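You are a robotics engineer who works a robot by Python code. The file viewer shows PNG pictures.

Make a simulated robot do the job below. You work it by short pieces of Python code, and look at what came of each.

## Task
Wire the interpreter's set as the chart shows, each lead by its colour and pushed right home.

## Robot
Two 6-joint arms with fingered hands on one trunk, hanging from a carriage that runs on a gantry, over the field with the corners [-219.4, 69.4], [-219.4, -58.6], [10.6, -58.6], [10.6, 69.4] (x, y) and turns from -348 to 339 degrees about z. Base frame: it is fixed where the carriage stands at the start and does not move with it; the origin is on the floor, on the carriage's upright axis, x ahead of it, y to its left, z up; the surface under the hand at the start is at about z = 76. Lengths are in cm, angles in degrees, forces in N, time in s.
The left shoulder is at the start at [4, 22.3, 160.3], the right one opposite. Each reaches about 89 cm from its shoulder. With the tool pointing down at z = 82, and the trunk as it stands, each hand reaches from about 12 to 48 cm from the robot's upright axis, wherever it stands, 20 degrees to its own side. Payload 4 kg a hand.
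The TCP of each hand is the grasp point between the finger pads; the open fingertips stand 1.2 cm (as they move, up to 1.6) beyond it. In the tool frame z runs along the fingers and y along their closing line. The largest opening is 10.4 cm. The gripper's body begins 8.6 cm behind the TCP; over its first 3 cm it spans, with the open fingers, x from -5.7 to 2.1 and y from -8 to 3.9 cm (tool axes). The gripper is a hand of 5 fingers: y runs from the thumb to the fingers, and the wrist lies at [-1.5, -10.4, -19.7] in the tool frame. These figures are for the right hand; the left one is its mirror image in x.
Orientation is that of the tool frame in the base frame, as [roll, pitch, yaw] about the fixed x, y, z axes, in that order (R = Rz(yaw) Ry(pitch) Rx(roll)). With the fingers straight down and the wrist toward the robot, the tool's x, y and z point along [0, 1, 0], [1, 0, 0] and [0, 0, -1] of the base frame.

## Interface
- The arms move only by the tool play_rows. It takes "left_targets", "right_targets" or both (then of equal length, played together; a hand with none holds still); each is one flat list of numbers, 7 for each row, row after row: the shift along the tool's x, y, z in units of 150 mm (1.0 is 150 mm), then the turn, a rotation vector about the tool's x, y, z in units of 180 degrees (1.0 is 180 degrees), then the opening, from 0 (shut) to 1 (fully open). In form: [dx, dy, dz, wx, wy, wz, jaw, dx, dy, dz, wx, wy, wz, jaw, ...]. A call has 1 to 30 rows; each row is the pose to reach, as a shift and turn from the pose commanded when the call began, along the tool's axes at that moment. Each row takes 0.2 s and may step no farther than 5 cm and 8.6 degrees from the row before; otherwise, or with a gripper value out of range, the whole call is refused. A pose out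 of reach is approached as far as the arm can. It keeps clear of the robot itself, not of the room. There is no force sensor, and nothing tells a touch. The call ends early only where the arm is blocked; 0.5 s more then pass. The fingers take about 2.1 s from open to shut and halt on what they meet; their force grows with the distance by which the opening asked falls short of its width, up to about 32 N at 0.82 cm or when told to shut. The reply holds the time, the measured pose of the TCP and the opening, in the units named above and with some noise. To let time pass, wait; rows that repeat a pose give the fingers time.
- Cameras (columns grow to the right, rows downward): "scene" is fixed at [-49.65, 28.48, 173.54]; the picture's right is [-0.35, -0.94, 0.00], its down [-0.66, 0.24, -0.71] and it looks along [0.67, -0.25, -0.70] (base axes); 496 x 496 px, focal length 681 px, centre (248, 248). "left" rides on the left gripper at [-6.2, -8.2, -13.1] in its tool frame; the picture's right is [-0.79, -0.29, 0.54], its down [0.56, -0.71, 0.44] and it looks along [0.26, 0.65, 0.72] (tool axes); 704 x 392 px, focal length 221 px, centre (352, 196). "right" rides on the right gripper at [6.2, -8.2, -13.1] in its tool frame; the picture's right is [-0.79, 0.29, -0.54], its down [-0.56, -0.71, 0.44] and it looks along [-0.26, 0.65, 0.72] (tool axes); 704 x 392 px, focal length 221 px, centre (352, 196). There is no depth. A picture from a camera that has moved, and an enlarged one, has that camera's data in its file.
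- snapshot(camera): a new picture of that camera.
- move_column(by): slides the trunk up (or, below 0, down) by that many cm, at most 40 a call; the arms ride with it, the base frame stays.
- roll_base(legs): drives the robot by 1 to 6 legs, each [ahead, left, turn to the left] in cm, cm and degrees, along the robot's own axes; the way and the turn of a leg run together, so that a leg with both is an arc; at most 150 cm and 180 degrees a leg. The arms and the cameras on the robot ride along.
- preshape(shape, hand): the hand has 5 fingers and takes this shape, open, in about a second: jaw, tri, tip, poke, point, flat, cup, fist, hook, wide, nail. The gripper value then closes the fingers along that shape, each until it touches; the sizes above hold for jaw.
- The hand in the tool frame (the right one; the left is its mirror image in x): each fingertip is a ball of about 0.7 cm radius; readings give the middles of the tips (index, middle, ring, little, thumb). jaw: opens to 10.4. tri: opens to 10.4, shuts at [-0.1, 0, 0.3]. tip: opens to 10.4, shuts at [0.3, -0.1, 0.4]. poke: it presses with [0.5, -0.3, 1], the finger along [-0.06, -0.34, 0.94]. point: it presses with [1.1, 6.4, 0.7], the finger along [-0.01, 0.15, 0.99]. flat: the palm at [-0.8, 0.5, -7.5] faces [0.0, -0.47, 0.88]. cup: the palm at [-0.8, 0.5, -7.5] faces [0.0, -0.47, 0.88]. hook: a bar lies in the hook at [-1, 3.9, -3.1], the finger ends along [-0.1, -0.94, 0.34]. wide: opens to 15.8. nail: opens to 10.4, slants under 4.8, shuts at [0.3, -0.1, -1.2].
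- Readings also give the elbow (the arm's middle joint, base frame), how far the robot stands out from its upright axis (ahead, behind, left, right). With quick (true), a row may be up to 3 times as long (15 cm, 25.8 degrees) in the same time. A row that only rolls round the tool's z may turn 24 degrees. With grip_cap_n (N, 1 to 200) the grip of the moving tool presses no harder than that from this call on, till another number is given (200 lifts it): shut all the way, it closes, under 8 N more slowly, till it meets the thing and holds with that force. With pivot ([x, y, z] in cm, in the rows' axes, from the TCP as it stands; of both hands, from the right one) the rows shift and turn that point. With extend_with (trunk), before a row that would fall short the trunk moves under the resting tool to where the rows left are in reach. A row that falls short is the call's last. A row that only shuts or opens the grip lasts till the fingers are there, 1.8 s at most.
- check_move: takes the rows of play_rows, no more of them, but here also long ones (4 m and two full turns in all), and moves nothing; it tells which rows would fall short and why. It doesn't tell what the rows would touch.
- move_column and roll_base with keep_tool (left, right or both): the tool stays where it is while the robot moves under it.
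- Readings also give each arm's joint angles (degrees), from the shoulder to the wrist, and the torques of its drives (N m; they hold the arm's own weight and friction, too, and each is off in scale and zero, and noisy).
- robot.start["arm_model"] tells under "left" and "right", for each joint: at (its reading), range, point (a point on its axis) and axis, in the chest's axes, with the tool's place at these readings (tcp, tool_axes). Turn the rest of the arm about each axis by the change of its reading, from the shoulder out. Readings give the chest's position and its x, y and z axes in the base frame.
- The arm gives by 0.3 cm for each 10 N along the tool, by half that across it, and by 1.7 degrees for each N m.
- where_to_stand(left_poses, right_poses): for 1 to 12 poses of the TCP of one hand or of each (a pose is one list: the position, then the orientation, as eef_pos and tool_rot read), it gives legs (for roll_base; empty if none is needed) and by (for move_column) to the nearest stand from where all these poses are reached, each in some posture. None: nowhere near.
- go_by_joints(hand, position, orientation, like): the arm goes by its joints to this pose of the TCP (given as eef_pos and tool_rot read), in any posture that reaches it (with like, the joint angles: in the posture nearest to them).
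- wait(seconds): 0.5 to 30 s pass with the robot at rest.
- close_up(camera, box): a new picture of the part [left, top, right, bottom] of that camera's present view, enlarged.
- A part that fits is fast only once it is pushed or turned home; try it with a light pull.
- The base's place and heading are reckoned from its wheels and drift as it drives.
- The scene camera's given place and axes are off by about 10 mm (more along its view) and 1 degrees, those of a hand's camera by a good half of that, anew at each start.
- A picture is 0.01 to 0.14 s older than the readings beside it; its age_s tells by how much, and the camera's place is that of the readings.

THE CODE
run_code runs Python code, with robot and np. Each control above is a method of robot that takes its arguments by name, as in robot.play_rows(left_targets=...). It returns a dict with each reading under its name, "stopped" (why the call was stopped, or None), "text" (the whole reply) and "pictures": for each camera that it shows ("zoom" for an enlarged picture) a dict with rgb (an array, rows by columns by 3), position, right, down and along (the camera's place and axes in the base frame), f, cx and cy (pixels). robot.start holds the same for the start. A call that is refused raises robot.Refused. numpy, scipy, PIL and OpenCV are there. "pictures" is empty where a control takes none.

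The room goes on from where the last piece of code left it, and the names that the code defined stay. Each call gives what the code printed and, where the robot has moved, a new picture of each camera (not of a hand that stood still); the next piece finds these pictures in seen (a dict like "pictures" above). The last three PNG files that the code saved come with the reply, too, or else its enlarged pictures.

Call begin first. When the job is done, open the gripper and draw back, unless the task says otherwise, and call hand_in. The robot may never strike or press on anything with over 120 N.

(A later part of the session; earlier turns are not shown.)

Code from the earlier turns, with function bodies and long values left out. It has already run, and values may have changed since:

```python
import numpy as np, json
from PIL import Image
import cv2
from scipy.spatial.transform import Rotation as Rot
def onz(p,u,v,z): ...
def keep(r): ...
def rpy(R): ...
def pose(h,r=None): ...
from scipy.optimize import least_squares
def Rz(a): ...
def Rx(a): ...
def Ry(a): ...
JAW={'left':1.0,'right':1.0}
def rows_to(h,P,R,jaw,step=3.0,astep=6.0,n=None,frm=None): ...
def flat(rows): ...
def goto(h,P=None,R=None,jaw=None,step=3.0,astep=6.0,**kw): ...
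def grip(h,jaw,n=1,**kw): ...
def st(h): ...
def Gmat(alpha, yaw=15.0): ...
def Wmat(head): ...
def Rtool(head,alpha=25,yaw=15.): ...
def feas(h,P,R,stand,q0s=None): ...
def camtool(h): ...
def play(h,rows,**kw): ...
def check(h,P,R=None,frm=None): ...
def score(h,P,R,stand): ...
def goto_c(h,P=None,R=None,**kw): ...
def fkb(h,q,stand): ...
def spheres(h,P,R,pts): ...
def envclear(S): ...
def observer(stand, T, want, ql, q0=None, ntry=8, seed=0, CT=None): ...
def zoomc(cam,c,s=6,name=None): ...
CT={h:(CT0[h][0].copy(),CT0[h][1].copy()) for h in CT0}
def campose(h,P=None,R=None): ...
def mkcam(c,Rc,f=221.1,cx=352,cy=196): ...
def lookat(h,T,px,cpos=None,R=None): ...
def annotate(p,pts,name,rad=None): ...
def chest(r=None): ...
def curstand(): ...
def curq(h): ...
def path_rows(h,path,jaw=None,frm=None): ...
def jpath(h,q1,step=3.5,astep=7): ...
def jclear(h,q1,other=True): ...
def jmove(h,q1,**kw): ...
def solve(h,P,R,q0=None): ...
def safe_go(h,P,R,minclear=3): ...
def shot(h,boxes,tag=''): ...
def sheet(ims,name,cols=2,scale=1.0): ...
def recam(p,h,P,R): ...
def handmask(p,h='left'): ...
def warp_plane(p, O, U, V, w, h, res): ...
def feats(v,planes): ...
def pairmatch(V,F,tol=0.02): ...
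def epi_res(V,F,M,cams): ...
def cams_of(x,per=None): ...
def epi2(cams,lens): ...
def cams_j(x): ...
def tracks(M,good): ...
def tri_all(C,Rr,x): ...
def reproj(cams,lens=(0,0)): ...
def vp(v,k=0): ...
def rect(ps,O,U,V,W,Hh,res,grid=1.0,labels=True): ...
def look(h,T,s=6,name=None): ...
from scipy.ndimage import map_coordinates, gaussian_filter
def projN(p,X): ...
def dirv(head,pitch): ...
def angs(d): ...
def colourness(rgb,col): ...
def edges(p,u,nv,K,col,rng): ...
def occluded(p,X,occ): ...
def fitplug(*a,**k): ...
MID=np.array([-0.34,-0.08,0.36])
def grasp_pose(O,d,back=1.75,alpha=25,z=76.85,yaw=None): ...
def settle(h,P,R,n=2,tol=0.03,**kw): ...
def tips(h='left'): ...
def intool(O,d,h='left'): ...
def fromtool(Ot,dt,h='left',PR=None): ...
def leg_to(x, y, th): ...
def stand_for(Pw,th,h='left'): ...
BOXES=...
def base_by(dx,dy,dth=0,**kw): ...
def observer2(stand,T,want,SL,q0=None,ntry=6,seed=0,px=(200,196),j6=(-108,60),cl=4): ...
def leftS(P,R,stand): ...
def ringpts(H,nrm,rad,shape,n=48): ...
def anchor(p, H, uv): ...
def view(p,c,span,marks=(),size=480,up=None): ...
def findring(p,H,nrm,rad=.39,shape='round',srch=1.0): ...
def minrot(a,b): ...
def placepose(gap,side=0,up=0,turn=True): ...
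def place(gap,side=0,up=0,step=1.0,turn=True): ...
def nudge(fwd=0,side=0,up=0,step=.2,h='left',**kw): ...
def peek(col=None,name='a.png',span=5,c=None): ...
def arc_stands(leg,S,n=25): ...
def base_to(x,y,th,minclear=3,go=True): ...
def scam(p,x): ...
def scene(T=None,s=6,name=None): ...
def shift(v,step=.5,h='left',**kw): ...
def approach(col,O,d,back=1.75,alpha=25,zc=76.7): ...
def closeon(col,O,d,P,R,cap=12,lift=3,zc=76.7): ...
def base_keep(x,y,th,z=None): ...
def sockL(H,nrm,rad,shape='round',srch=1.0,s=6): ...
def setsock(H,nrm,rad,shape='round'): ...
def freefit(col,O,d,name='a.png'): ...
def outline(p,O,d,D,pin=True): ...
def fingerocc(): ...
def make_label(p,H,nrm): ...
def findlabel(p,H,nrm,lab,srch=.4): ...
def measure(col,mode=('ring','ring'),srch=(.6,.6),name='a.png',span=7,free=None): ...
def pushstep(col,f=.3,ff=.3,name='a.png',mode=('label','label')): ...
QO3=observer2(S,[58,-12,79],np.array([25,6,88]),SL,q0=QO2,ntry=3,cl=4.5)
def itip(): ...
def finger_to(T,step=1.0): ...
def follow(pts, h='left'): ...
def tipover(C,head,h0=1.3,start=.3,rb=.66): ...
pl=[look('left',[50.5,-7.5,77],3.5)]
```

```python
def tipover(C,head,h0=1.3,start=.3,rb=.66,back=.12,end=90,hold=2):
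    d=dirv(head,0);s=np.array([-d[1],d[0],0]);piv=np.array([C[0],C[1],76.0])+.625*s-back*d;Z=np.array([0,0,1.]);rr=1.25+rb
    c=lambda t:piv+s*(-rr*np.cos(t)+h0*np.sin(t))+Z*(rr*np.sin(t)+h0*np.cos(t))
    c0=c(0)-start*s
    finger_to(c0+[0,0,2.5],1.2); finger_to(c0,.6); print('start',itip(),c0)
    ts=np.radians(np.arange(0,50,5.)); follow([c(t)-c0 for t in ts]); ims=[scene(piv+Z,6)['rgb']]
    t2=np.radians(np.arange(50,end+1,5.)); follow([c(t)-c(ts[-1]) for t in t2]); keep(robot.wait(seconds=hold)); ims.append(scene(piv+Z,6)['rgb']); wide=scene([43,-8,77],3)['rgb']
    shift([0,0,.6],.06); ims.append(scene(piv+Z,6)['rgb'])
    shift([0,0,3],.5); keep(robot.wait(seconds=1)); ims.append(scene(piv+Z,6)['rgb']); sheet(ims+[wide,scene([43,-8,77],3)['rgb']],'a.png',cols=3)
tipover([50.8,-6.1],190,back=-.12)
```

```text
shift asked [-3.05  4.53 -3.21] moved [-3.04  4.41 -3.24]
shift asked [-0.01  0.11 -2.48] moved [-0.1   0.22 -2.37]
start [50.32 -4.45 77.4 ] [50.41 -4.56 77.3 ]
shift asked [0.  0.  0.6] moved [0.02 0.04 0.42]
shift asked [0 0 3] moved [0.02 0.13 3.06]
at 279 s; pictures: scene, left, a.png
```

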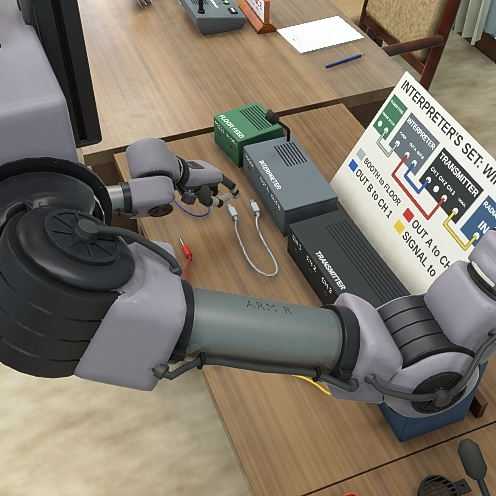

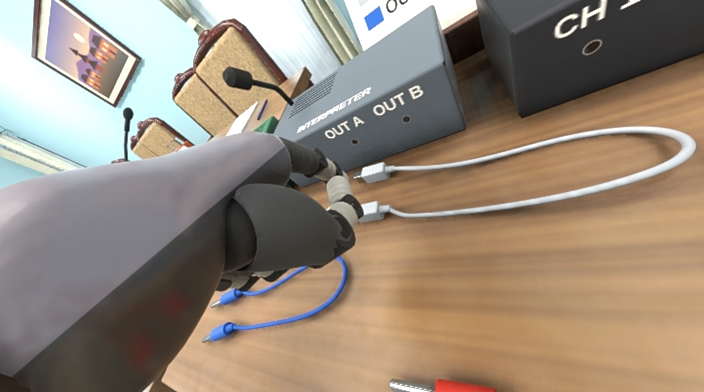

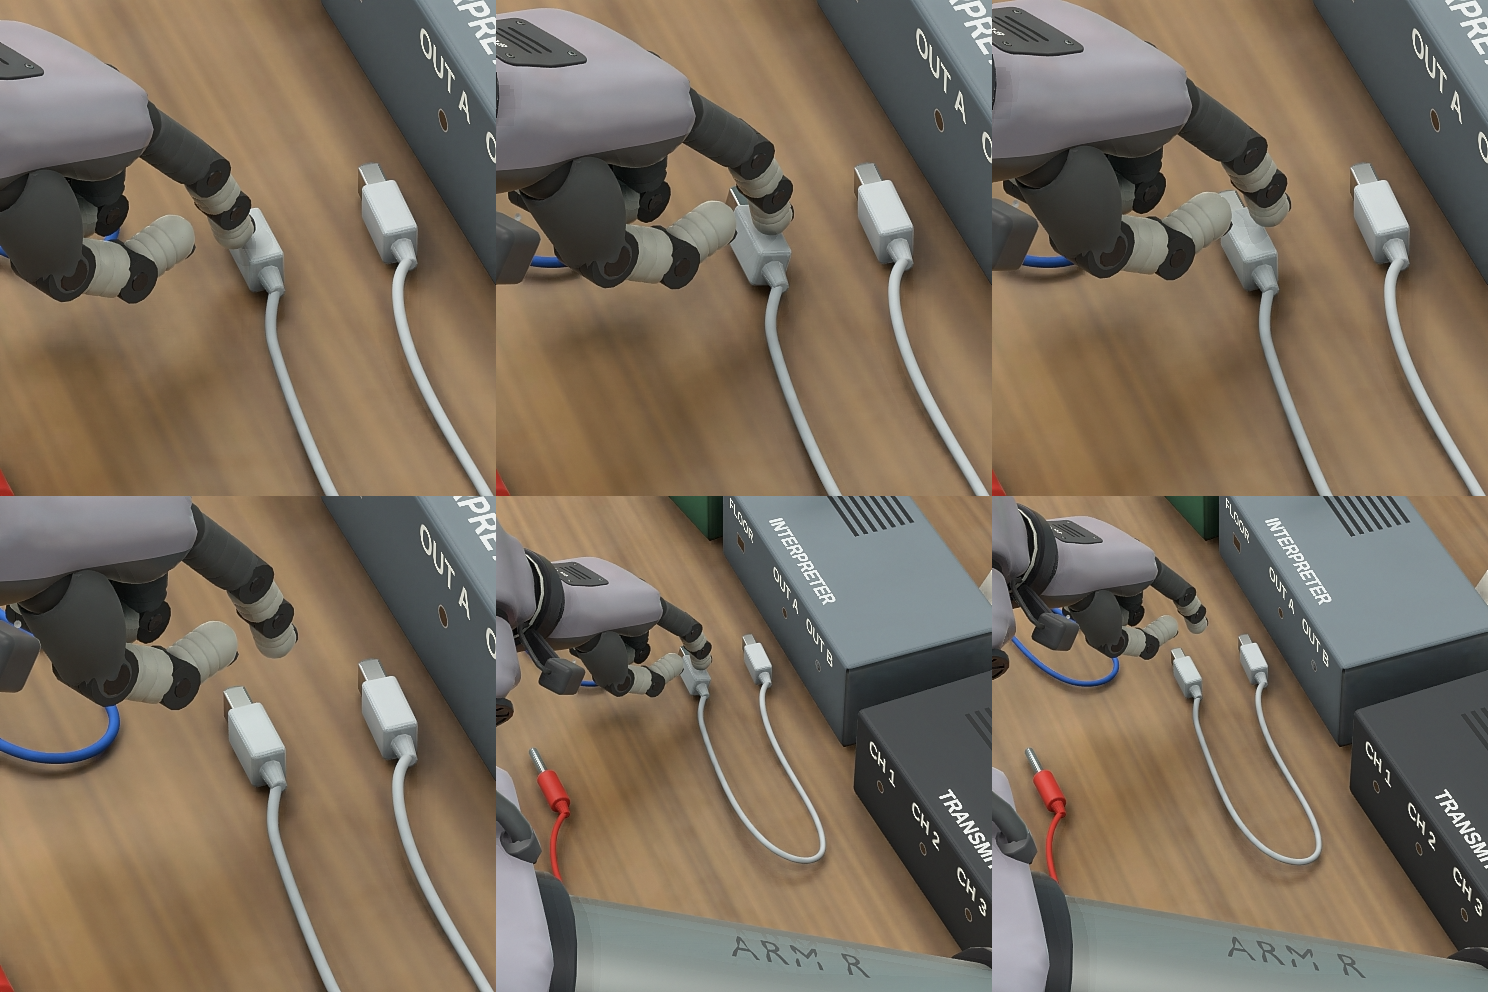

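```python
def Rroll(head,alpha,phi,yaw=15):
    d=dirv(head,0); return Rot.from_rotvec(-d*np.radians(phi)).as_matrix()@Rtool(head,alpha,yaw)
R=Rroll(-90,25,80); print('wrist',R@(np.array([1.5,-10.4,-19.7])-MID),'cam',R@(CT['left'][0]-MID))
seeds=[[10,30,0,70,-60,-90,120],[10,30,0,70,60,-90,120],[10,30,0,70,-100,-90,160],[10,30,0,70,90,90,-30],[10,30,0,70,-90,90,-100],[0,50,0,60,0,-100,160]]
for al in (25,35):
  for Sd in [(9,35,-90,135),(9,30,-90,125),(9,20,-90,130),(9,25,-75,130),(9,10,-75,130),(9,35,-105,128),(9,0,-90,130)]:
    out=[]
    for G,hd in (([60,-12.7,80],-90),([69,-11.8,80],-81)):
        R=Rroll(hd,al,80); q,e,mg=feas('left',np.array(G)-R@MID,R,Sd,q0s=seeds); out+= [q.round(0),round(e,1),round(mg)]
    print(al,Sd,*out)
```

```text
wrist [16.46  7.67 13.51] cam [13.86 -1.23  8.12]
25 (9, 35, -90, 135) [ 34.  38.   0.  22.  73. -82.  74.] 2.9 20 [ 31.  44.   0.  22.  79. -76.  79.] 5.3 20
25 (9, 30, -90, 125) [ 10.  52.   0.  59.  96. -89.  93.] 0.0 26 [ 33.  51.   0.  22.  83. -93.  77.] 0.4 20
25 (9, 20, -90, 130) [-11.  57.   0.  66. 109. -78.  85.] 0.0 37 [ 10.  55.   0.  31. 101. -89.  72.] 0.0 26
25 (9, 25, -75, 130) [ 34.  31.   0.  37.  66. -96.  79.] 0.0 19 [ 42.  36.   0.  21.  66. -89.  75.] 2.2 19
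25 (9, 10, -75, 130) [ -3.  49.   0.  73.  94. -88.  87.] 0.0 27 [ 12.  49.   0.  46.  91. -93.  76.] 0.0 22
25 (9, 35, -105, 128) [  1.  59.   0.  41. 111. -83.  80.] 0.0 32 [ 10.  61.   0.  20. 108. -84.  74.] 2.2 18
25 (9, 0, -90, 130) [ -54.   60.    0.   59.  -37.   69. -139.] 0.0 12 [ -33.   55.    0.   26.  -46.   88. -142.] 0.0 24
35 (9, 35, -90, 135) [ 32.  38.   0.  22.  80. -78.  77.] 1.3 20 [ 29.  44.   0.  22.  85. -72.  82.] 3.6 20
35 (9, 30, -90, 125) [ -2.  57.   0.  70. 106. -73. 101.] 0.0 42 [  7.  57.   0.  49. 106. -78.  94.] 0.0 37
35 (9, 20, -90, 130) [-21.  61.   0.  73. 120. -63.  88.] 0.0 44 [-11.  60.   0.  50. 121. -72.  81.] 0.0 43
35 (9, 25, -75, 130) [ 21.  34.   0.  56.  77. -89.  93.] 0.0 26 [ 39.  37.   0.  22.  73. -85.  79.] 0.5 20
35 (9, 10, -75, 130) [-12.  53.   0.  79. 103. -75.  92.] 0.0 40 [ -2.  54.   0.  58. 105. -80.  85.] 0.0 35
35 (9, 35, -105, 128) [-17.  64.   0.  55. 129. -66.  86.] 0.0 35 [  7.  60.   0.  19. 116. -80.  77.] 0.5 17
35 (9, 0, -90, 130) [ -61.   59.    0.   65.  -26.   61. -140.] 0.0 5 [ -45.   54.    0.   39.  -30.   77. -138.] 0.0 21
at 279 s; pictures: none, as the robot has not moved
```

```python
finger_to([50.6,-9.7,80.5],1.2); finger_to([50.6,-9.7,76.95],.6); print(itip())
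shift([-.6,5.6,0],.35); shift([0,-.4,3.5],.8)
a=scene([49,-6,77],4)['rgb']
finger_to([53.5,-9,83],1.5); keep(robot.wait(seconds=.5))
pl=[look('left',[50,-7.5,77],2.5)]
Image.fromarray(rect(pl,[44,1,77.55],[1,0,0],[0,-1,0],12,16,0.02)).save('a.png')
Image.fromarray(a).save('b.png')
p=look('left',[51.5,-14.5,80],4); uv,s=findring(p,np.array([51.5,-14.5,80]),dirv(-90,0),.39,srch=.6); print(onz(p,*uv,80),s)
```

```text
shift asked [-0.4  -2.03 -1.06] moved [-0.52 -2.07 -1.06]
shift asked [ 0.12  0.04 -3.55] moved [ 0.09 -0.16 -3.48]
[50.57 -9.9  77.02]
shift asked [-0.6  5.6  0. ] moved [-0.39  5.8   0.01]
shift asked [ 0.  -0.4  3.5] moved [-0.03 -0.56  3.43]
shift asked [ 3.35 -4.34  2.53] moved [ 3.31 -4.3   2.56]
[ 51.48 -14.37  80.  ] 12.859029
at 288 s; pictures: scene, left, a.png, b.png
```

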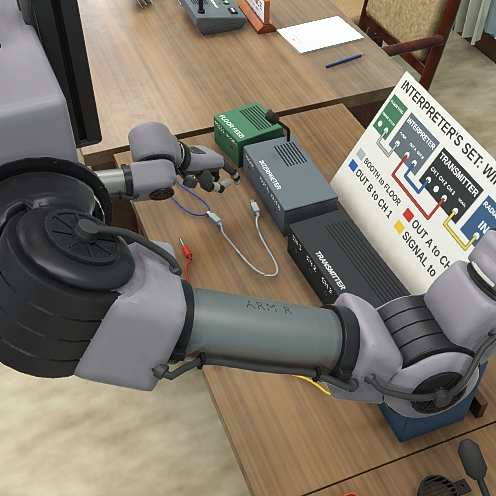

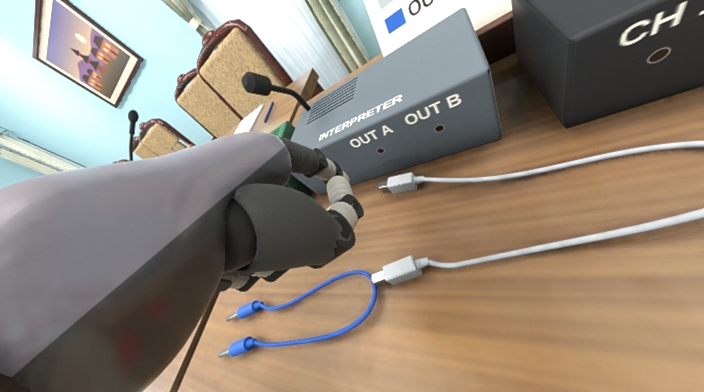

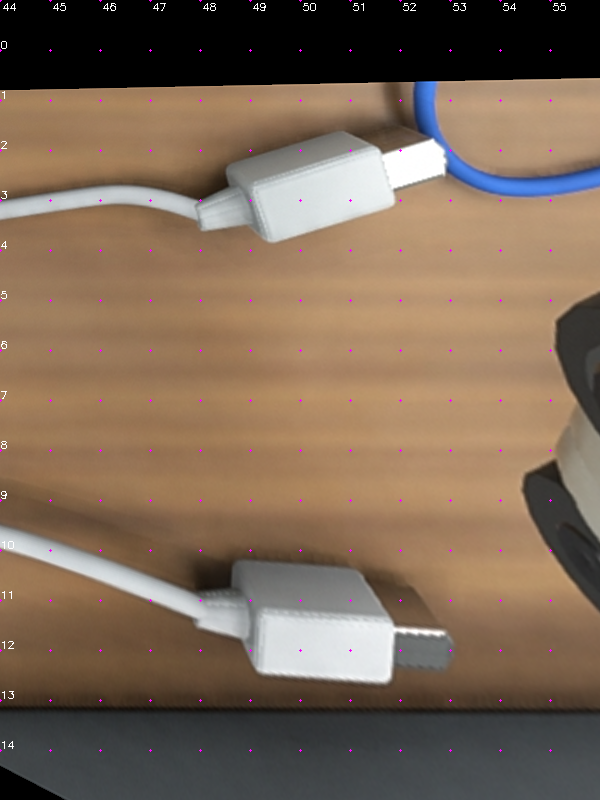

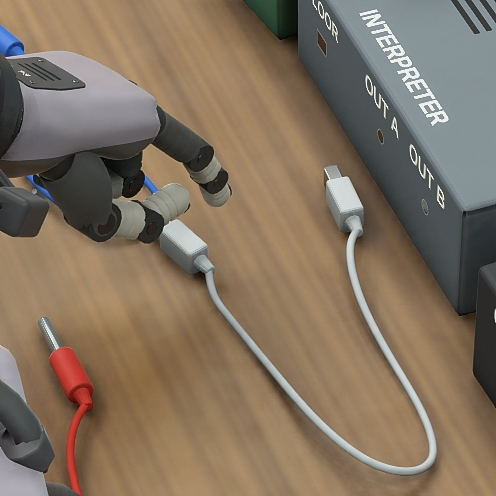

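```python
finger_to([50.1,-13.0,81],1.0); finger_to([50.1,-13.42,78.6],.6); a=scene([50,-12,78],6)['rgb']
finger_to([50.1,-13.42,77.0],.3); print(itip()); b=scene([50,-12,78],6)['rgb']
shift([0,5.2,0],.35); shift([0,-.4,3.5],.8)
c=scene([49,-6,77],4)['rgb']; sheet([a,b,c],'b.png',cols=3)
finger_to([53.5,-9,83],1.5); keep(robot.wait(seconds=.5))
pl=[look('left',[50,-5.5,77],2.5)]
Image.fromarray(rect(pl,[44,1,77.55],[1,0,0],[0,-1,0],12,16,0.02)).save('a.png')
```

```text
shift asked [-3.39 -4.01 -2.03] moved [-3.44 -3.81 -2.03]
shift asked [ 0.05 -0.62 -2.4 ] moved [-0.13 -0.78 -2.39]
shift asked [ 0.19  0.16 -1.61] moved [ 0.43  0.17 -1.52]
[ 50.35 -13.41  77.09]
shift asked [0.  5.2 0. ] moved [-0.12  5.19 -0.14]
shift asked [ 0.  -0.4  3.5] moved [ 0.14 -0.36  3.52]
shift asked [ 3.13 -0.42  2.53] moved [ 2.95 -0.49  2.45]
at 299 s; pictures: scene, b.png, a.png
```

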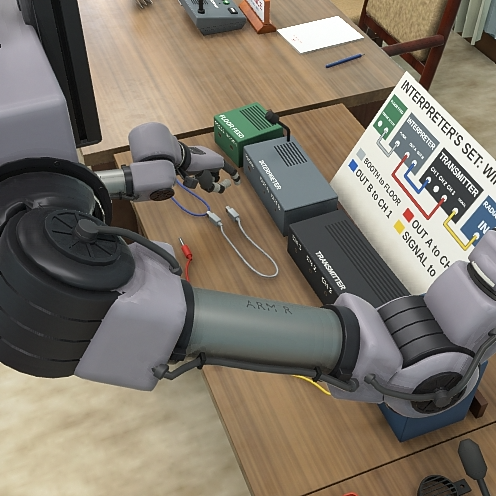

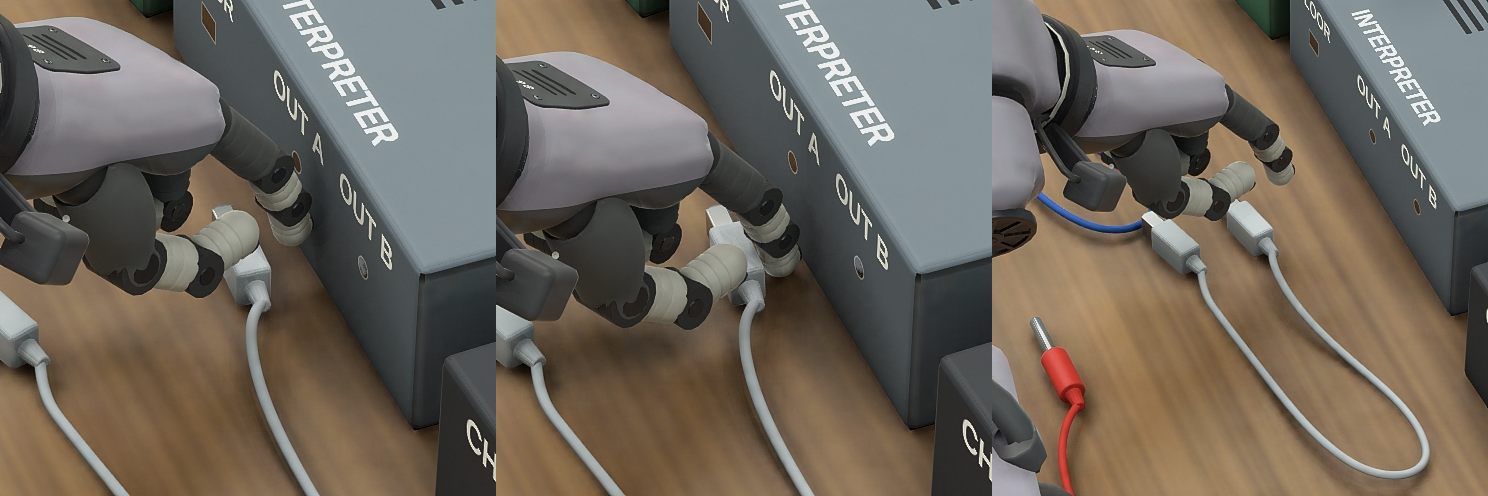

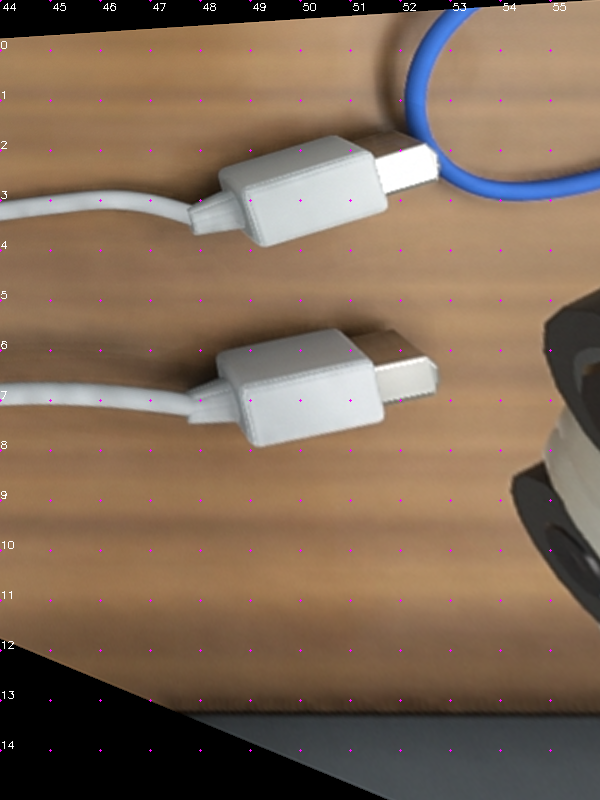

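```python
finger_to([49.7,-5.2,80.5],1.2); finger_to([49.7,-5.2,77.0],.6)
shift([-.5,3.0,0],.35); shift([0,-.4,3.5],.8)
finger_to([49.7,-9.0,80.5],1.2); finger_to([49.7,-9.0,77.0],.6)
shift([-.3,2.7,0],.35); shift([0,-.4,3.5],.8)
finger_to([53.5,-7,83],1.5); keep(robot.wait(seconds=.5))
pl=[look('left',[50,-3.5,77],2.5)]
Image.fromarray(rect(pl,[44,3,77.55],[1,0,0],[0,-1,0],12,14,0.02)).save('a.png')
```

```text
shift asked [-3.64  3.89 -2.42] moved [-3.57  3.97 -2.19]
shift asked [-0.07 -0.08 -3.73] moved [-0.07 -0.13 -3.84]
shift asked [-0.5  3.   0. ] moved [-0.5   3.    0.01]
shift asked [ 0.  -0.4  3.5] moved [-0.04 -0.34  3.39]
shift asked [ 0.54 -6.41  0.21] moved [ 0.56 -6.46  0.27]
shift asked [-0.01  0.05 -3.55] moved [-0.07  0.07 -3.62]
shift asked [-0.3  2.7  0. ] moved [-0.22  2.68  0.14]
shift asked [ 0.  -0.4  3.5] moved [ 0.11 -0.39  3.5 ]
shift asked [ 3.96 -0.31  2.42] moved [ 3.86 -0.32  2.35]
at 314 s; pictures: scene, left, a.png
```

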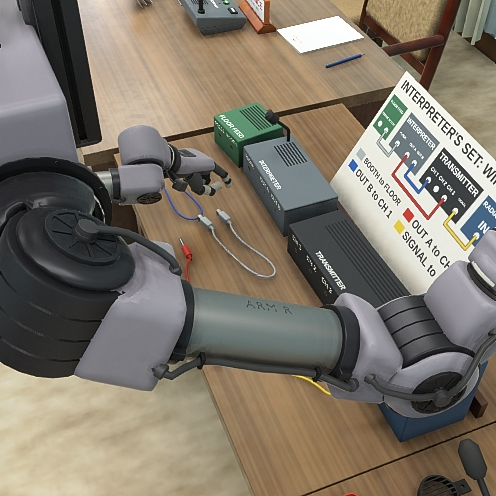

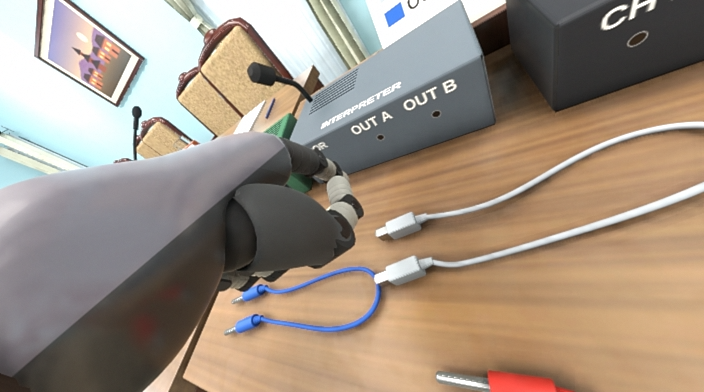

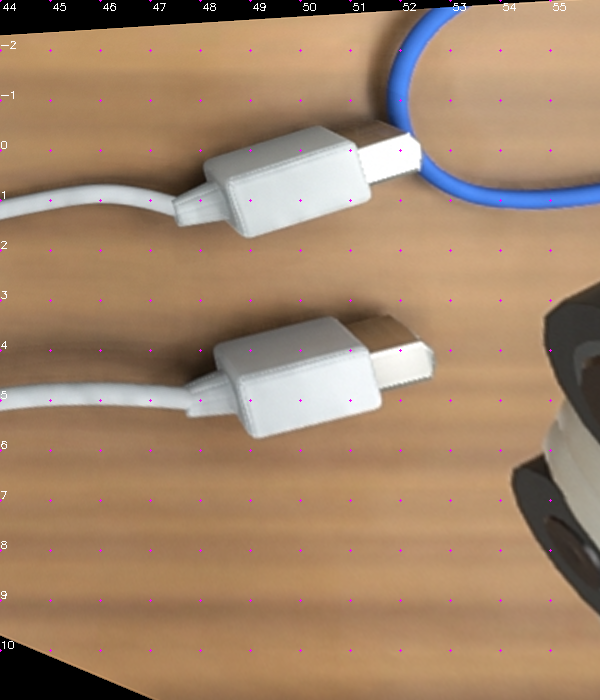

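```python
shift([0,3,8],2); r=keep(robot.preshape(shape='tip',hand='left')); JAW['left']=1.0; grip('left',.14,2); st('left')
BOXES.append(([-3,-14,76],[20,6,80.5]))
AL=31
for Sd in [(9,27,-90,130),(9,32,-90,128),(9,25,-80,130),(9,32,-97,127)]:
    print(Sd)
    for G,hd in (([60,-12.7,80],-90),([69,-11.8,80],-81)):
        R=Rroll(hd,AL,80); q,e,mg=feas('left',np.array(G)-R@MID,R,Sd,q0s=seeds[1:2]); print('  L',q.round(0),round(e,1),round(mg),fkb('left',q,Sd)[2][3].round(0))
    SL=spheres('left',*fkb('left',q,Sd))
    qo=observer2(Sd,[64,-13,80],np.array([25,6,100]),SL,q0=QO3,ntry=3,cl=5)
```

```text
shift asked [0 3 8] moved [-0.11  3.02  8.  ]
left [51.58, 2.1, 90.08] [173.6, 0.1, 25.3] gap 1.45 q [-33.8, 34.6, 0.0, 124.2, -5.5, -55.6, 54.0] tips [-0.6, 1.3, 0.42] [-0.01, -1.46, 0.32]
(9, 27, -90, 130)
  L [  2.  51.   0.  60. 101. -79.  91.] 0.0 36 [ 58.  19. 108.]
  L [ 24.  50.   0.  22.  92. -86.  75.] 0.3 20 [ 58.  11. 111.]
obs q [ -14.   -4.    0.  112. -108.   59.  119.] cam [  0.   1. 102.] px 172 194 env 4.9 arm 36.6 cost 26.0
(9, 32, -90, 128)
  L [ 13.  48.   0.  53.  93. -84.  93.] 0.0 31 [ 57.  20. 106.]
  L [ 31.  49.   0.  22.  86. -85.  80.] 0.9 20 [ 57.  14. 110.]
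obs q [  -8.   -4.    0.  107. -101.   60.  107.] cam [-1.  3. 99.] px 181 200 env 4.9 arm 36.6 cost 24.5
(9, 25, -80, 130)
  L [ 16.  40.   0.  57.  83. -88.  91.] 0.0 27 [ 55.  19. 105.]
  L [ 35.  42.   0.  22.  77. -87.  76.] 0.6 20 [ 57.  12. 111.]
obs q [-25.  -7.   0. 135.  78. -61. -76.] cam [ 2.  1. 97.] px 192 214 env 4.9 arm 35.8 cost 22.3
(9, 32, -97, 127)
  L [ -4.  59.   0.  60. 112. -75.  92.] 0.0 40 [ 60.  20. 109.]
  L [ 21.  56.   0.  21.  99. -86.  77.] 0.2 19 [ 58.  12. 110.]
obs q [-21.  -7.   0. 131.  57. -74.  -6.] cam [-7.  9. 99.] px 205 198 env 5.0 arm 36.7 cost 33.7
at 319 s; pictures: scene, left
```

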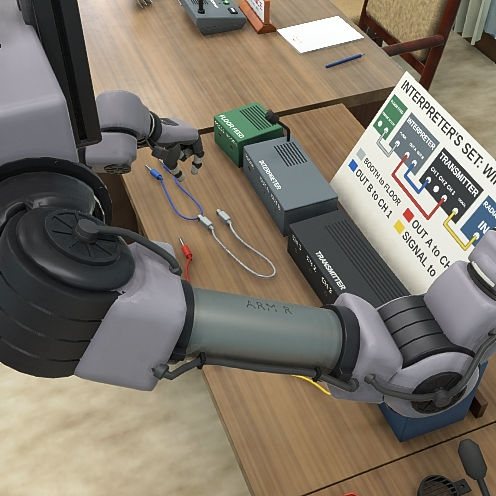

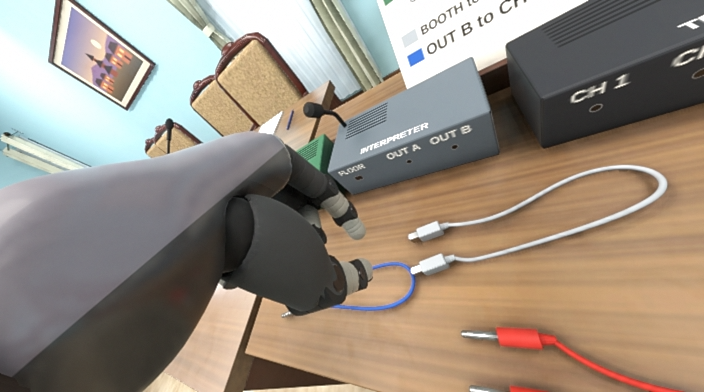

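```python
goto_c('left',[55,4,96],pose('left')[1])
base_keep(9.3,28,-90,130)
def cartpath(h,poses,step=2.5,astep=6):
    for P,R in poses:
        r=goto_c(h,P,R,step=step,astep=astep)
        if r is None: return None
    return r
def gp(G,hd,phi,al=None): 
    R=Rroll(hd,AL if al is None else al,phi); return np.array(G,float)-R@MID,R
for G,hd,ph in (([58,-4,90],-110,10),([58,-4,88],-90,45),([60,-6,85],-90,80)):
    P,R=gp(G,hd,ph); print(solve('left',P,R)); r=safe_go('left',P,R,minclear=0); st('left')
a=scene([64,-8,82],3,'a.png')
```

```text
NOT MOVED: left hand would fall short: row 13, 14, 15, 16, 17, 18, 19, 20 (row 13: the arm can't take that pose from this posture; short by 0.3 cm and 0.0 degrees; the last pose is in reach with the trunk moved by 5.0 cm; with extend_with the robot looks for a place from which the rows are in reach)
stand [  9.3  27.9 -90.  133.9]
left [51.43, 2.02, 90.04] [173.5, 0.1, 25.0] gap 1.46 q [-64.6, 63.2, 0.0, 128.7, -27.4, -51.0, 103.8] tips [-0.6, 1.3, 0.42] [-0.01, -1.46, 0.32]
(array([-56.62,  73.53,   0.  , 122.41,   1.36, -54.58, 163.49]), np.float64(1.3929069265219767), np.float64(8.509471688979943))
infeasible [-57.  74.   0. 122.   1. -55. 163.] 1.39 9
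left [51.43, 2.02, 90.04] [173.5, 0.1, 25.0] gap 1.46 q [-64.6, 63.2, 0.0, 128.7, -27.4, -51.0, 103.8] tips [-0.6, 1.3, 0.42] [-0.01, -1.46, 0.32]
(array([-55.13,  84.31,   0.  , 111.27,  53.69, -25.43, 157.92]), np.float64(2.9373657809247313), np.float64(10.870672077087939))
infeasible [-55.  84.   0. 111.  54. -25. 158.] 2.94 11
left [51.43, 2.02, 90.04] [173.5, 0.1, 25.0] gap 1.46 q [-64.6, 63.2, 0.0, 128.7, -27.4, -51.0, 103.8] tips [-0.6, 1.3, 0.42] [-0.01, -1.46, 0.32]
(array([-16.74,  60.43,   0.  ,  72.08, 115.72, -68.79,  89.36]), np.float64(1.60054377855209e-14), np.float64(46.211170373511834))
left [60.02, -5.57, 84.99] [-98.9, -9.8, 122.8] gap 1.46 q [-16.1, 60.0, 0.0, 71.7, 115.0, -69.2, 89.6] tips [-0.6, 1.3, 0.42] [-0.01, -1.46, 0.32]
at 328 s; pictures: scene, right, left, a.png
```

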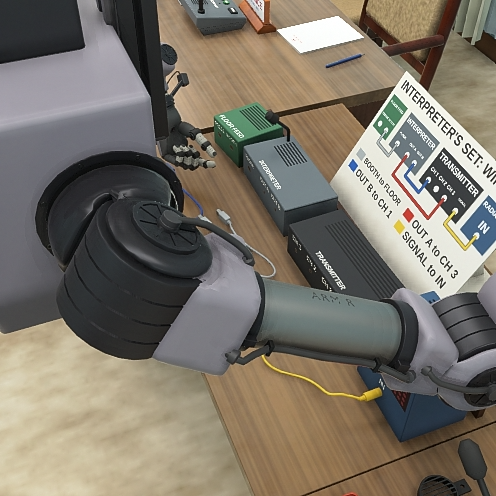

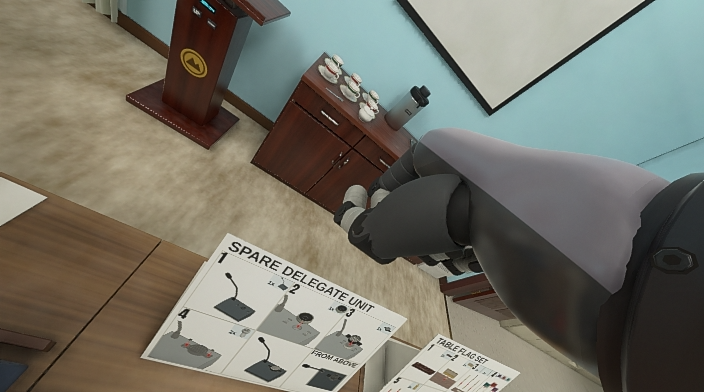

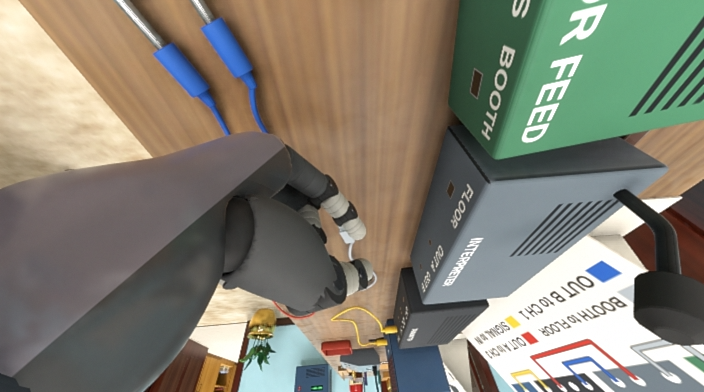

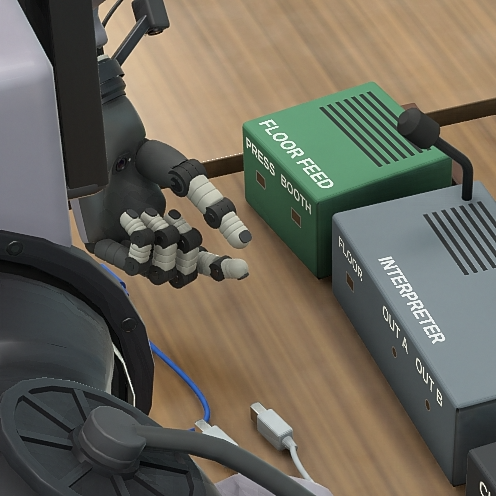

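```python
P,R=gp([60,-9.5,81],-90,80); goto_c('left',P,R,step=1.2)
def avg(n=3):
    t=[];p=[]
    for i in range(n): r=keep(robot.wait(seconds=.5)); t.append(r['left_joint torques']); tp=tips(); p.append((tp[0]+tp[1])/2)
    return np.mean(t,0).round(1),np.mean(p,0).round(2)
print(avg())
for dz in (.6,.4,.25,.25):
    shift([0,0,-dz],.15); print(avg(2))
    if dz==.4: a=scene([63,-9,79],5)['rgb']; look('left',[62,-9,77],3,'b.png')
sheet([a,scene([63,-9,79],5)['rgb']],'a.png')
shift([0,0,2],.5)
```

```text
(array([ 7. , 16.3, -0. ,  3.2,  0.1, -0.3,  0. ]), array([60.07, -9.49, 81.02]))
shift asked [ 0.   0.  -0.6] moved [ 0.08  0.02 -0.61]
(array([ 6.9, 16.7, -0.1,  3.2,  0.1, -0.2,  0. ]), array([60.15, -9.49, 80.43]))
shift asked [ 0.   0.  -0.4] moved [-0.1  -0.02 -0.32]
(array([ 7. , 15.9, -0. ,  3.7,  0.1, -0.3,  0. ]), array([60.05, -9.49, 80.09]))
shift asked [ 0.    0.   -0.25] moved [-0.16  0.   -0.27]
(array([ 7.3, 15.8, -0.2,  3.1,  0.1, -0.3,  0. ]), array([59.88, -9.48, 79.82]))
shift asked [ 0.    0.   -0.25] moved [ 0.18 -0.08 -0.15]
(array([ 7.5, 16.4, -0. ,  3.5,  0.1, -0.3,  0. ]), array([60.05, -9.57, 79.69]))
shift asked [0 0 2] moved [-0.03  0.1   1.83]
at 340 s; pictures: scene, left, b.png, a.png
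```

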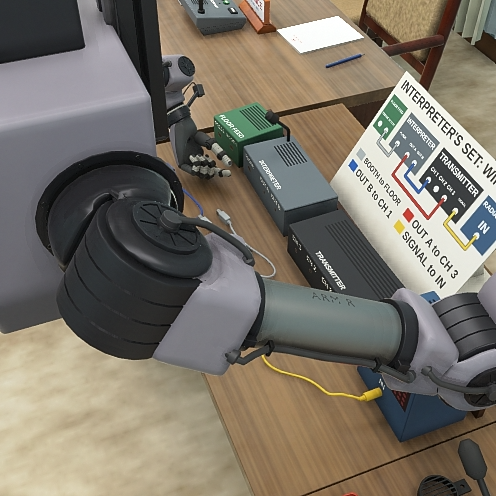

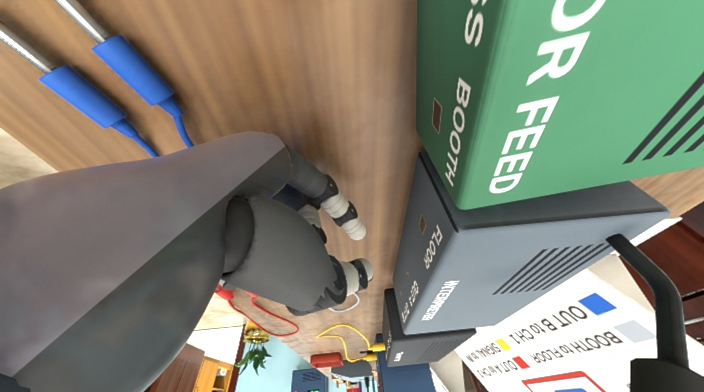

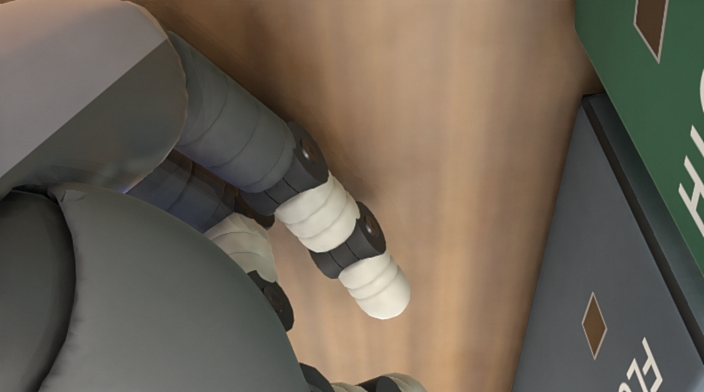

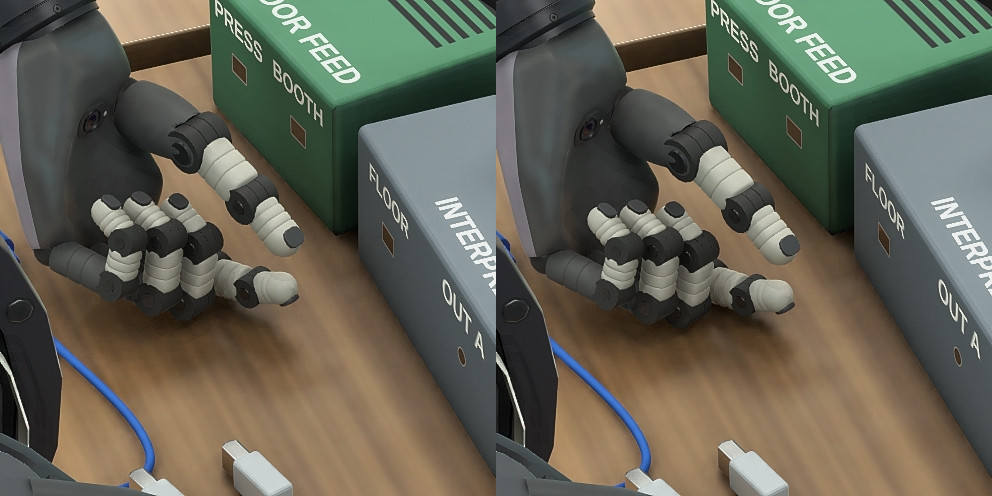

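```python
UD=dict(L=2.78,W=1.6,T=1.25,r=.13,Ls=1.3,Ws=1.2,Ts=.8,c=.2)
def usb_pts(p,O,Rp,D=UD,n=9):
    # Rp columns: axis, wide, thin.  returns points, tangent, kind(0 silhouette body,1 crease,2 shell), visible
    c=Rp.T@(p['position']-O);X=[];Tn=[];K=[];V=[]
    def box(lo,hi,r,kind,skip=()):
        for ax in range(3):
            i,j=[k for k in range(3) if k!=ax]
            for si in (0,1):
                for sj in (0,1):
                    if (ax!=0 and kind==2 and si==0): continue
                    vi=c[i]>hi[i] if si else c[i]<lo[i];vj=c[j]>hi[j] if sj else c[j]<lo[j]
                    ni=np.zeros(3);ni[i]=2*si-1;nj=np.zeros(3);nj[j]=2*sj-1;t=np.zeros(3);t[ax]=1
                    m=n if ax==0 and kind==0 else 5
                    for s in np.linspace(lo[ax]+r+.08,hi[ax]-r-.08,m):
                        q=np.zeros(3);q[ax]=s;q[i]=(hi[i]-r) if si else lo[i]+r;q[j]=(hi[j]-r) if sj else lo[j]+r
                        if vi!=vj:
                            nn=np.cross(t,c-q);nn/=np.linalg.norm(nn);nn*=np.sign(nn@(ni+nj));k=kind
                        else: nn=(ni+nj)/2**.5;k=1 if kind==0 else 3
                        X.append(q+r*nn);Tn.append(t);K.append(k);V.append(bool(vi or vj) and not (kind==2 and ax!=0 and not(vi and not vj) and False))
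    box([-D['L'],-D['W']/2,-D['T']/2],[0,D['W']/2,D['T']/2],D['r'],0)
    nb=len(X)
    box([0,-D['Ws']/2,-D['Ts']/2],[D['Ls']-D['c'],D['Ws']/2,D['Ts']/2],.04,2)
    X=np.array(X);V=np.array(V);K=np.array(K);Tn=np.array(Tn)
    def hit(lo,hi):
        dv=c-X;t0=(np.array(lo)-X)/dv;t1=(np.array(hi)-X)/dv;tn=np.minimum(t0,t1).max(1);tf=np.maximum(t0,t1).min(1);return (tf>np.maximum(tn,0))&(tf>0)
    hb=hit([-D['L'],-D['W']/2+.03,-D['T']/2+.03],[0,D['W']/2-.03,D['T']/2-.03]);hs=hit([0,-D['Ws']/2,-D['Ts']/2],[D['Ls'],D['Ws']/2,D['Ts']/2]);hr=hit([-D['L']-1,-.42,-.42],[-D['L'],.42,.42])
    V[nb:]&=~hb[nb:];V[:nb]&=~(hs[:nb]|hr[:nb]);V[nb:]&=(Tn[nb:,0]==1)
    return O+X@Rp.T,Tn@Rp.T,K,V
def usb_wire(p,O,Rp,D=UD):
    X,Tn,K,V=usb_pts(p,O,Rp,D);tip=[O+Rp@[D['Ls'],a*(D['Ws']/2-D['c']),b*(D['Ts']/2-D['c'])] for a in(-1,1) for b in (-1,1)]
    return projN(p,np.r_[X[V],tip])
def fitusb(ps,O,Rp,prior=(.3,.3,.3,5,5,5),occ=(),rngs=(.25,.15,.08,.05,.04),dims=False,name=None,size=560,ups=None):
    x=np.zeros(6);keys=['L','W','T','Ws','Ts'];dm=np.array([UD[k] for k in keys]);y=np.r_[x,dm] if dims else x
    def un(y): return O+y[:3],Rot.from_rotvec(np.radians(y[3:6])).as_matrix()@Rp,(dict(UD,**dict(zip(keys,y[6:]))) if dims else UD)
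    for rg in rngs:
        ms=[]
        for p in ps:
            if 'g' not in p: p['g']=gaussian_filter(cv2.cvtColor(p['rgb'],cv2.COLOR_RGB2LAB).astype(np.float32),(.8,.8,0))
            X,Tn,K,V=usb_pts(p,*un(y));u=projN(p,X);tv=projN(p,X+.02*Tn)-u;tv/=np.linalg.norm(tv,axis=1)[:,None];nv=np.c_[-tv[:,1],tv[:,0]]
            sc=p['f']/np.linalg.norm(O-p['position']);rp=max(2.,rg*sc);ts=np.arange(-rp-1.5,rp+1.51,.5);Hh,W=p['rgb'].shape[:2]
            prof=0
            for o in (-1.5,0,1.5):
                xy=u[:,None,:]+ts[None,:,None]*nv[:,None,:]+o*tv[:,None,:]-.5
                prof=prof+np.stack([map_coordinates(p['g'][...,k],[xy[...,1],xy[...,0]],order=1,mode='nearest') for k in range(3)],-1)*[1,2,2]/3
            g=np.linalg.norm(prof[:,3:]-prof[:,:-3],axis=2);tm=(ts[3:]+ts[:-3])/2;gw=np.sqrt(g)*np.exp(-.5*(tm/rp)**2);j=np.argmax(gw,1);ii=np.arange(len(u))
            ok=V&(g[ii,j]>5)&(j>0)&(j<len(tm)-1)&~occluded(p,X,occ)&(u[:,0]>3)&(u[:,0]<W-3)&(u[:,1]>3)&(u[:,1]<Hh-3)
            wt=ok*np.where(K==0,1,np.where(K==1,.45,.5));ms.append((u+tm[j][:,None]*nv,nv,wt))
        def f(y):
            out=[((projN(p,usb_pts(p,*un(y))[0])-e)*nv).sum(1)*wt for p,(e,nv,wt) in zip(ps,ms)]
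            return np.concatenate(out+[y[:6]/np.array(prior)*.5]+([(y[6:]-dm)/.3] if dims else []))
        s=least_squares(f,y,loss='cauchy',f_scale=max(.6,rg*8),x_scale=np.r_[.1,.1,.1,2,2,2,[.1]*(len(y)-6)],max_nfev=12);y=s.x
    O2,R2,D=un(y);info=[]
    for p,(e,nv,wt) in zip(ps,ms):
        rr=np.abs(((projN(p,usb_pts(p,O2,R2,D)[0])-e)*nv).sum(1))[wt>0];info.append((len(rr),round(float(np.median(rr)),2) if len(rr) else None))
    ims=[view(p,O2-.9*R2[:,0],6,[(usb_wire(p,O2,R2,D),(255,0,0))],size=size,up=(ups or [None]*9)[i]) for i,p in enumerate(ps)]
    if name: sheet(ims,name,cols=min(3,len(ims)))
    print('usb O',O2.round(2),'head/pitch',np.round(angs(R2[:,0]),1),'wide axis elev %.1f'%np.degrees(np.arcsin(np.clip(R2[2,1],-1,1))),'thin elev %.1f'%np.degrees(np.arcsin(np.clip(R2[2,2],-1,1))),info,y[6:].round(3) if dims else '')
    return O2,R2,ims
def usbR(head):
    d=dirv(head,0);w=np.array([0,0,1.]);return np.c_[d,w,np.cross(d,w)]
allims=[]
for g in G[1:] if isinstance(G[0],dict) else []: pass
GV=[g for g in globals().get('GVIEWS',[])]
print(type(G))
ps=[look('left',[50,-4.8,76.8],6),scene([50,-4.8,76.8],6)]
o=fitusb(ps[1:],np.array([51.55,-4.47,76.8]),usbR(13.5),prior=(.3,.3,.01,.1,.1,5),name='a.png')
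```

```text
<class 'list'>
usb O [51.59 -4.66 76.8 ] head/pitch [14.9  0. ] wide axis elev 90.0 thin elev 0.0 [(59, 0.23)]
at 340 s; pictures: a.png
```

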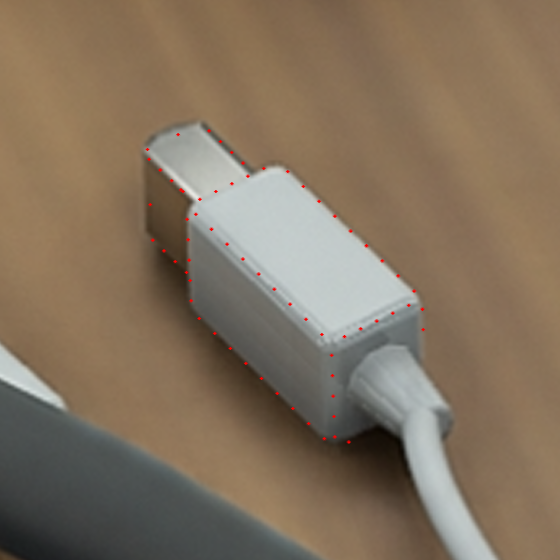

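```python
keep(robot.move_column(by=8))
for G_,hd,ph in (([60,-7,88],-90,45),([56,-7,87],-85,5)):
    P,R=gp(G_,hd,ph); print(solve('left',P,R)); r=safe_go('left',P,R,minclear=1); st('left')
Og,Rg=np.array([51.59,-4.66,76.8]),usbR(14.9)
def grasp_usb(O,Rp,phi=-8,back=1.75,z=77.12):
    hd=angs(Rp[:,0])[0];R=Rroll(hd,AL,phi);G_=O-back*dirv(hd,0);G_[2]=z;return G_-R@MID,R
P,R=grasp_usb(Og,Rg)
for Sd in [(9,-36,-5,138),(9,-42,0,138),(6,-42,-8,136),(5,-45,0,136)]:
    q,e,SL=leftS(P,R,Sd); print(np.round(Sd),q.round(0),round(e,2),round(envclear(SL[[0,1,4]+list(range(6,16))]),1),round(envclear(spheres('right',*fkb('right',curq('right'),Sd))),1), round(envclear(SL[[0]+list(range(6,16))]),1))
```

```text
(array([-27.34,  54.  ,   0.  ,  96.8 ,  58.95, -50.1 , 123.54]), np.float64(3.5348515077776496e-14), np.float64(38.66284387773007))
left [60.13, -6.57, 87.99] [-127.7, 9.7, 123.1] gap 1.46 q [-27.0, 53.8, 0.0, 96.4, 59.3, -50.1, 123.1] tips [-0.6, 1.3, 0.42] [-0.01, -1.46, 0.32]
(array([-20.43,  17.87,   0.  , 100.88, -18.6 , -70.16, 133.61]), np.float64(1.1070139719808053e-13), np.float64(29.8706065316761))
left [55.75, -6.61, 87.17] [-165.8, 28.3, 115.2] gap 1.46 q [-20.0, 17.6, 0.0, 100.7, -18.9, -70.3, 133.6] tips [-0.6, 1.3, 0.42] [-0.01, -1.46, 0.32]
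[  9 -36  -5 138] [ -5.  -9.   0.  71. -59. -75. 154.] 0.0 -0.8 16.8 2.1
[  9 -42   0 138] [ -2.  -5.   0.  69. -56. -71. 150.] 0.0 -1.2 19.1 -1.2
[  6 -42  -8 136] [ -4.   1.   0.  75. -48. -78. 150.] 0.0 -0.8 21.5 1.4
[  5 -45   0 136] [  4.  -1.   0.  67. -52. -72. 146.] 0.0 -2.1 20.3 -2.1
at 346 s; pictures: scene, right, left
```

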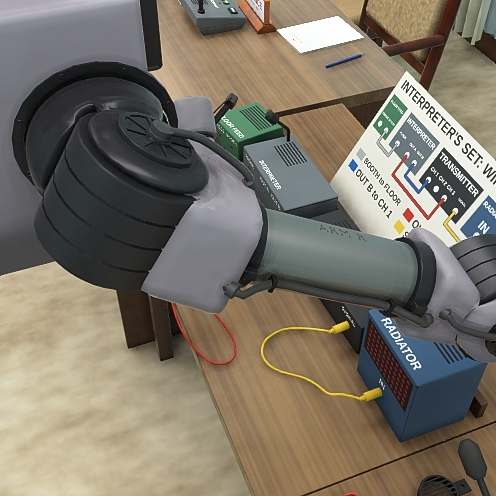

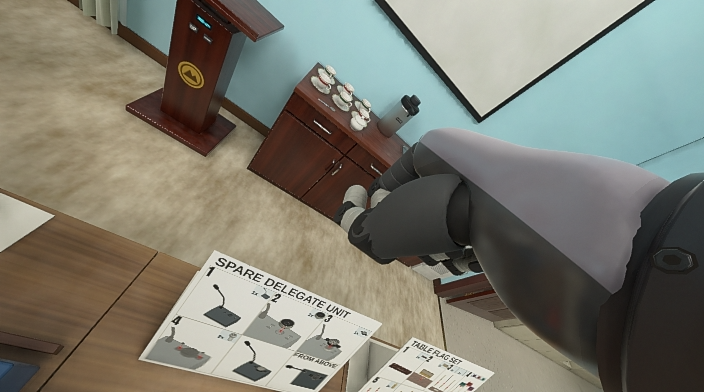

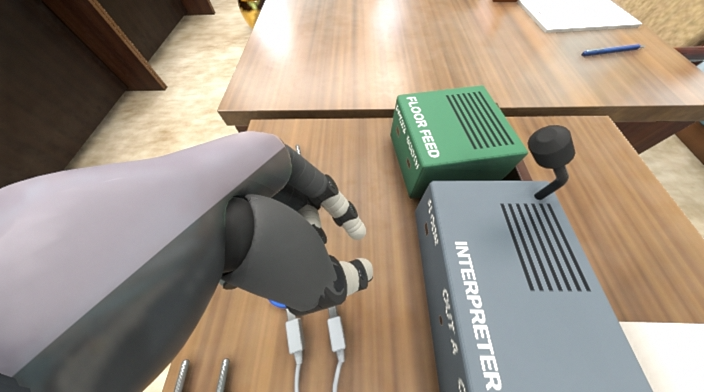

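```python
BOXES=[([-200,-60,0],[200,12,76]),([9,-27,76],[65,-13.7,83.6]),([65,-27,76],[79,-12,83.6]),([-8,-27,76],[7,-12.8,92]),
([0,-52,76],[54,-29,86]),([0,-52,76],[54,-33,96]),([0,-52,76],[54,-37.5,106]),([59,-27,76],[66,-17,92]),
([-36,-14,76],[-17,-8,99]),([-56,-14,76],[-30,5,84]),([-27,-4,76],[-12,9,79]),([-200,-60,76],[-10,-22,108]),([-200,-22,76],[-56,10,95]),([-3,-14,76],[20,6,80.5])]
Sd=(9,-37,-12,139);q,e,SL=leftS(P,R,Sd); print(q.round(0),e,round(envclear(SL[[0,1,4]]),1),round(envclear(SL[6:]),1))
goto_c('left',pose('left')[0]+[0,2,3],pose('left')[1])
r=base_to(9,-37,-12); st('left')
```

```text
[ -9.  -3.   0.  74. -52. -77. 158.] 4.324847653206624e-14 -0.8 4.1
clear {'left': np.float64(11.8), 'right': np.float64(12.1)} max x 9.3 tcp path [[56.0, -5.0], [55.0, -3.0], [54.0, -1.0], [53.0, 1.0], [51.0, 2.0]]
stand [  8.8 -37.1 -11.8 141.9]
left [50.42, 1.82, 90.17] [-165.6, 28.4, -166.7] gap 1.46 q [-25.0, 20.8, 0.0, 109.2, -16.5, -74.6, 134.6] tips [-0.6, 1.3, 0.42] [-0.01, -1.46, 0.32]
at 351 s; pictures: scene, right, left
```

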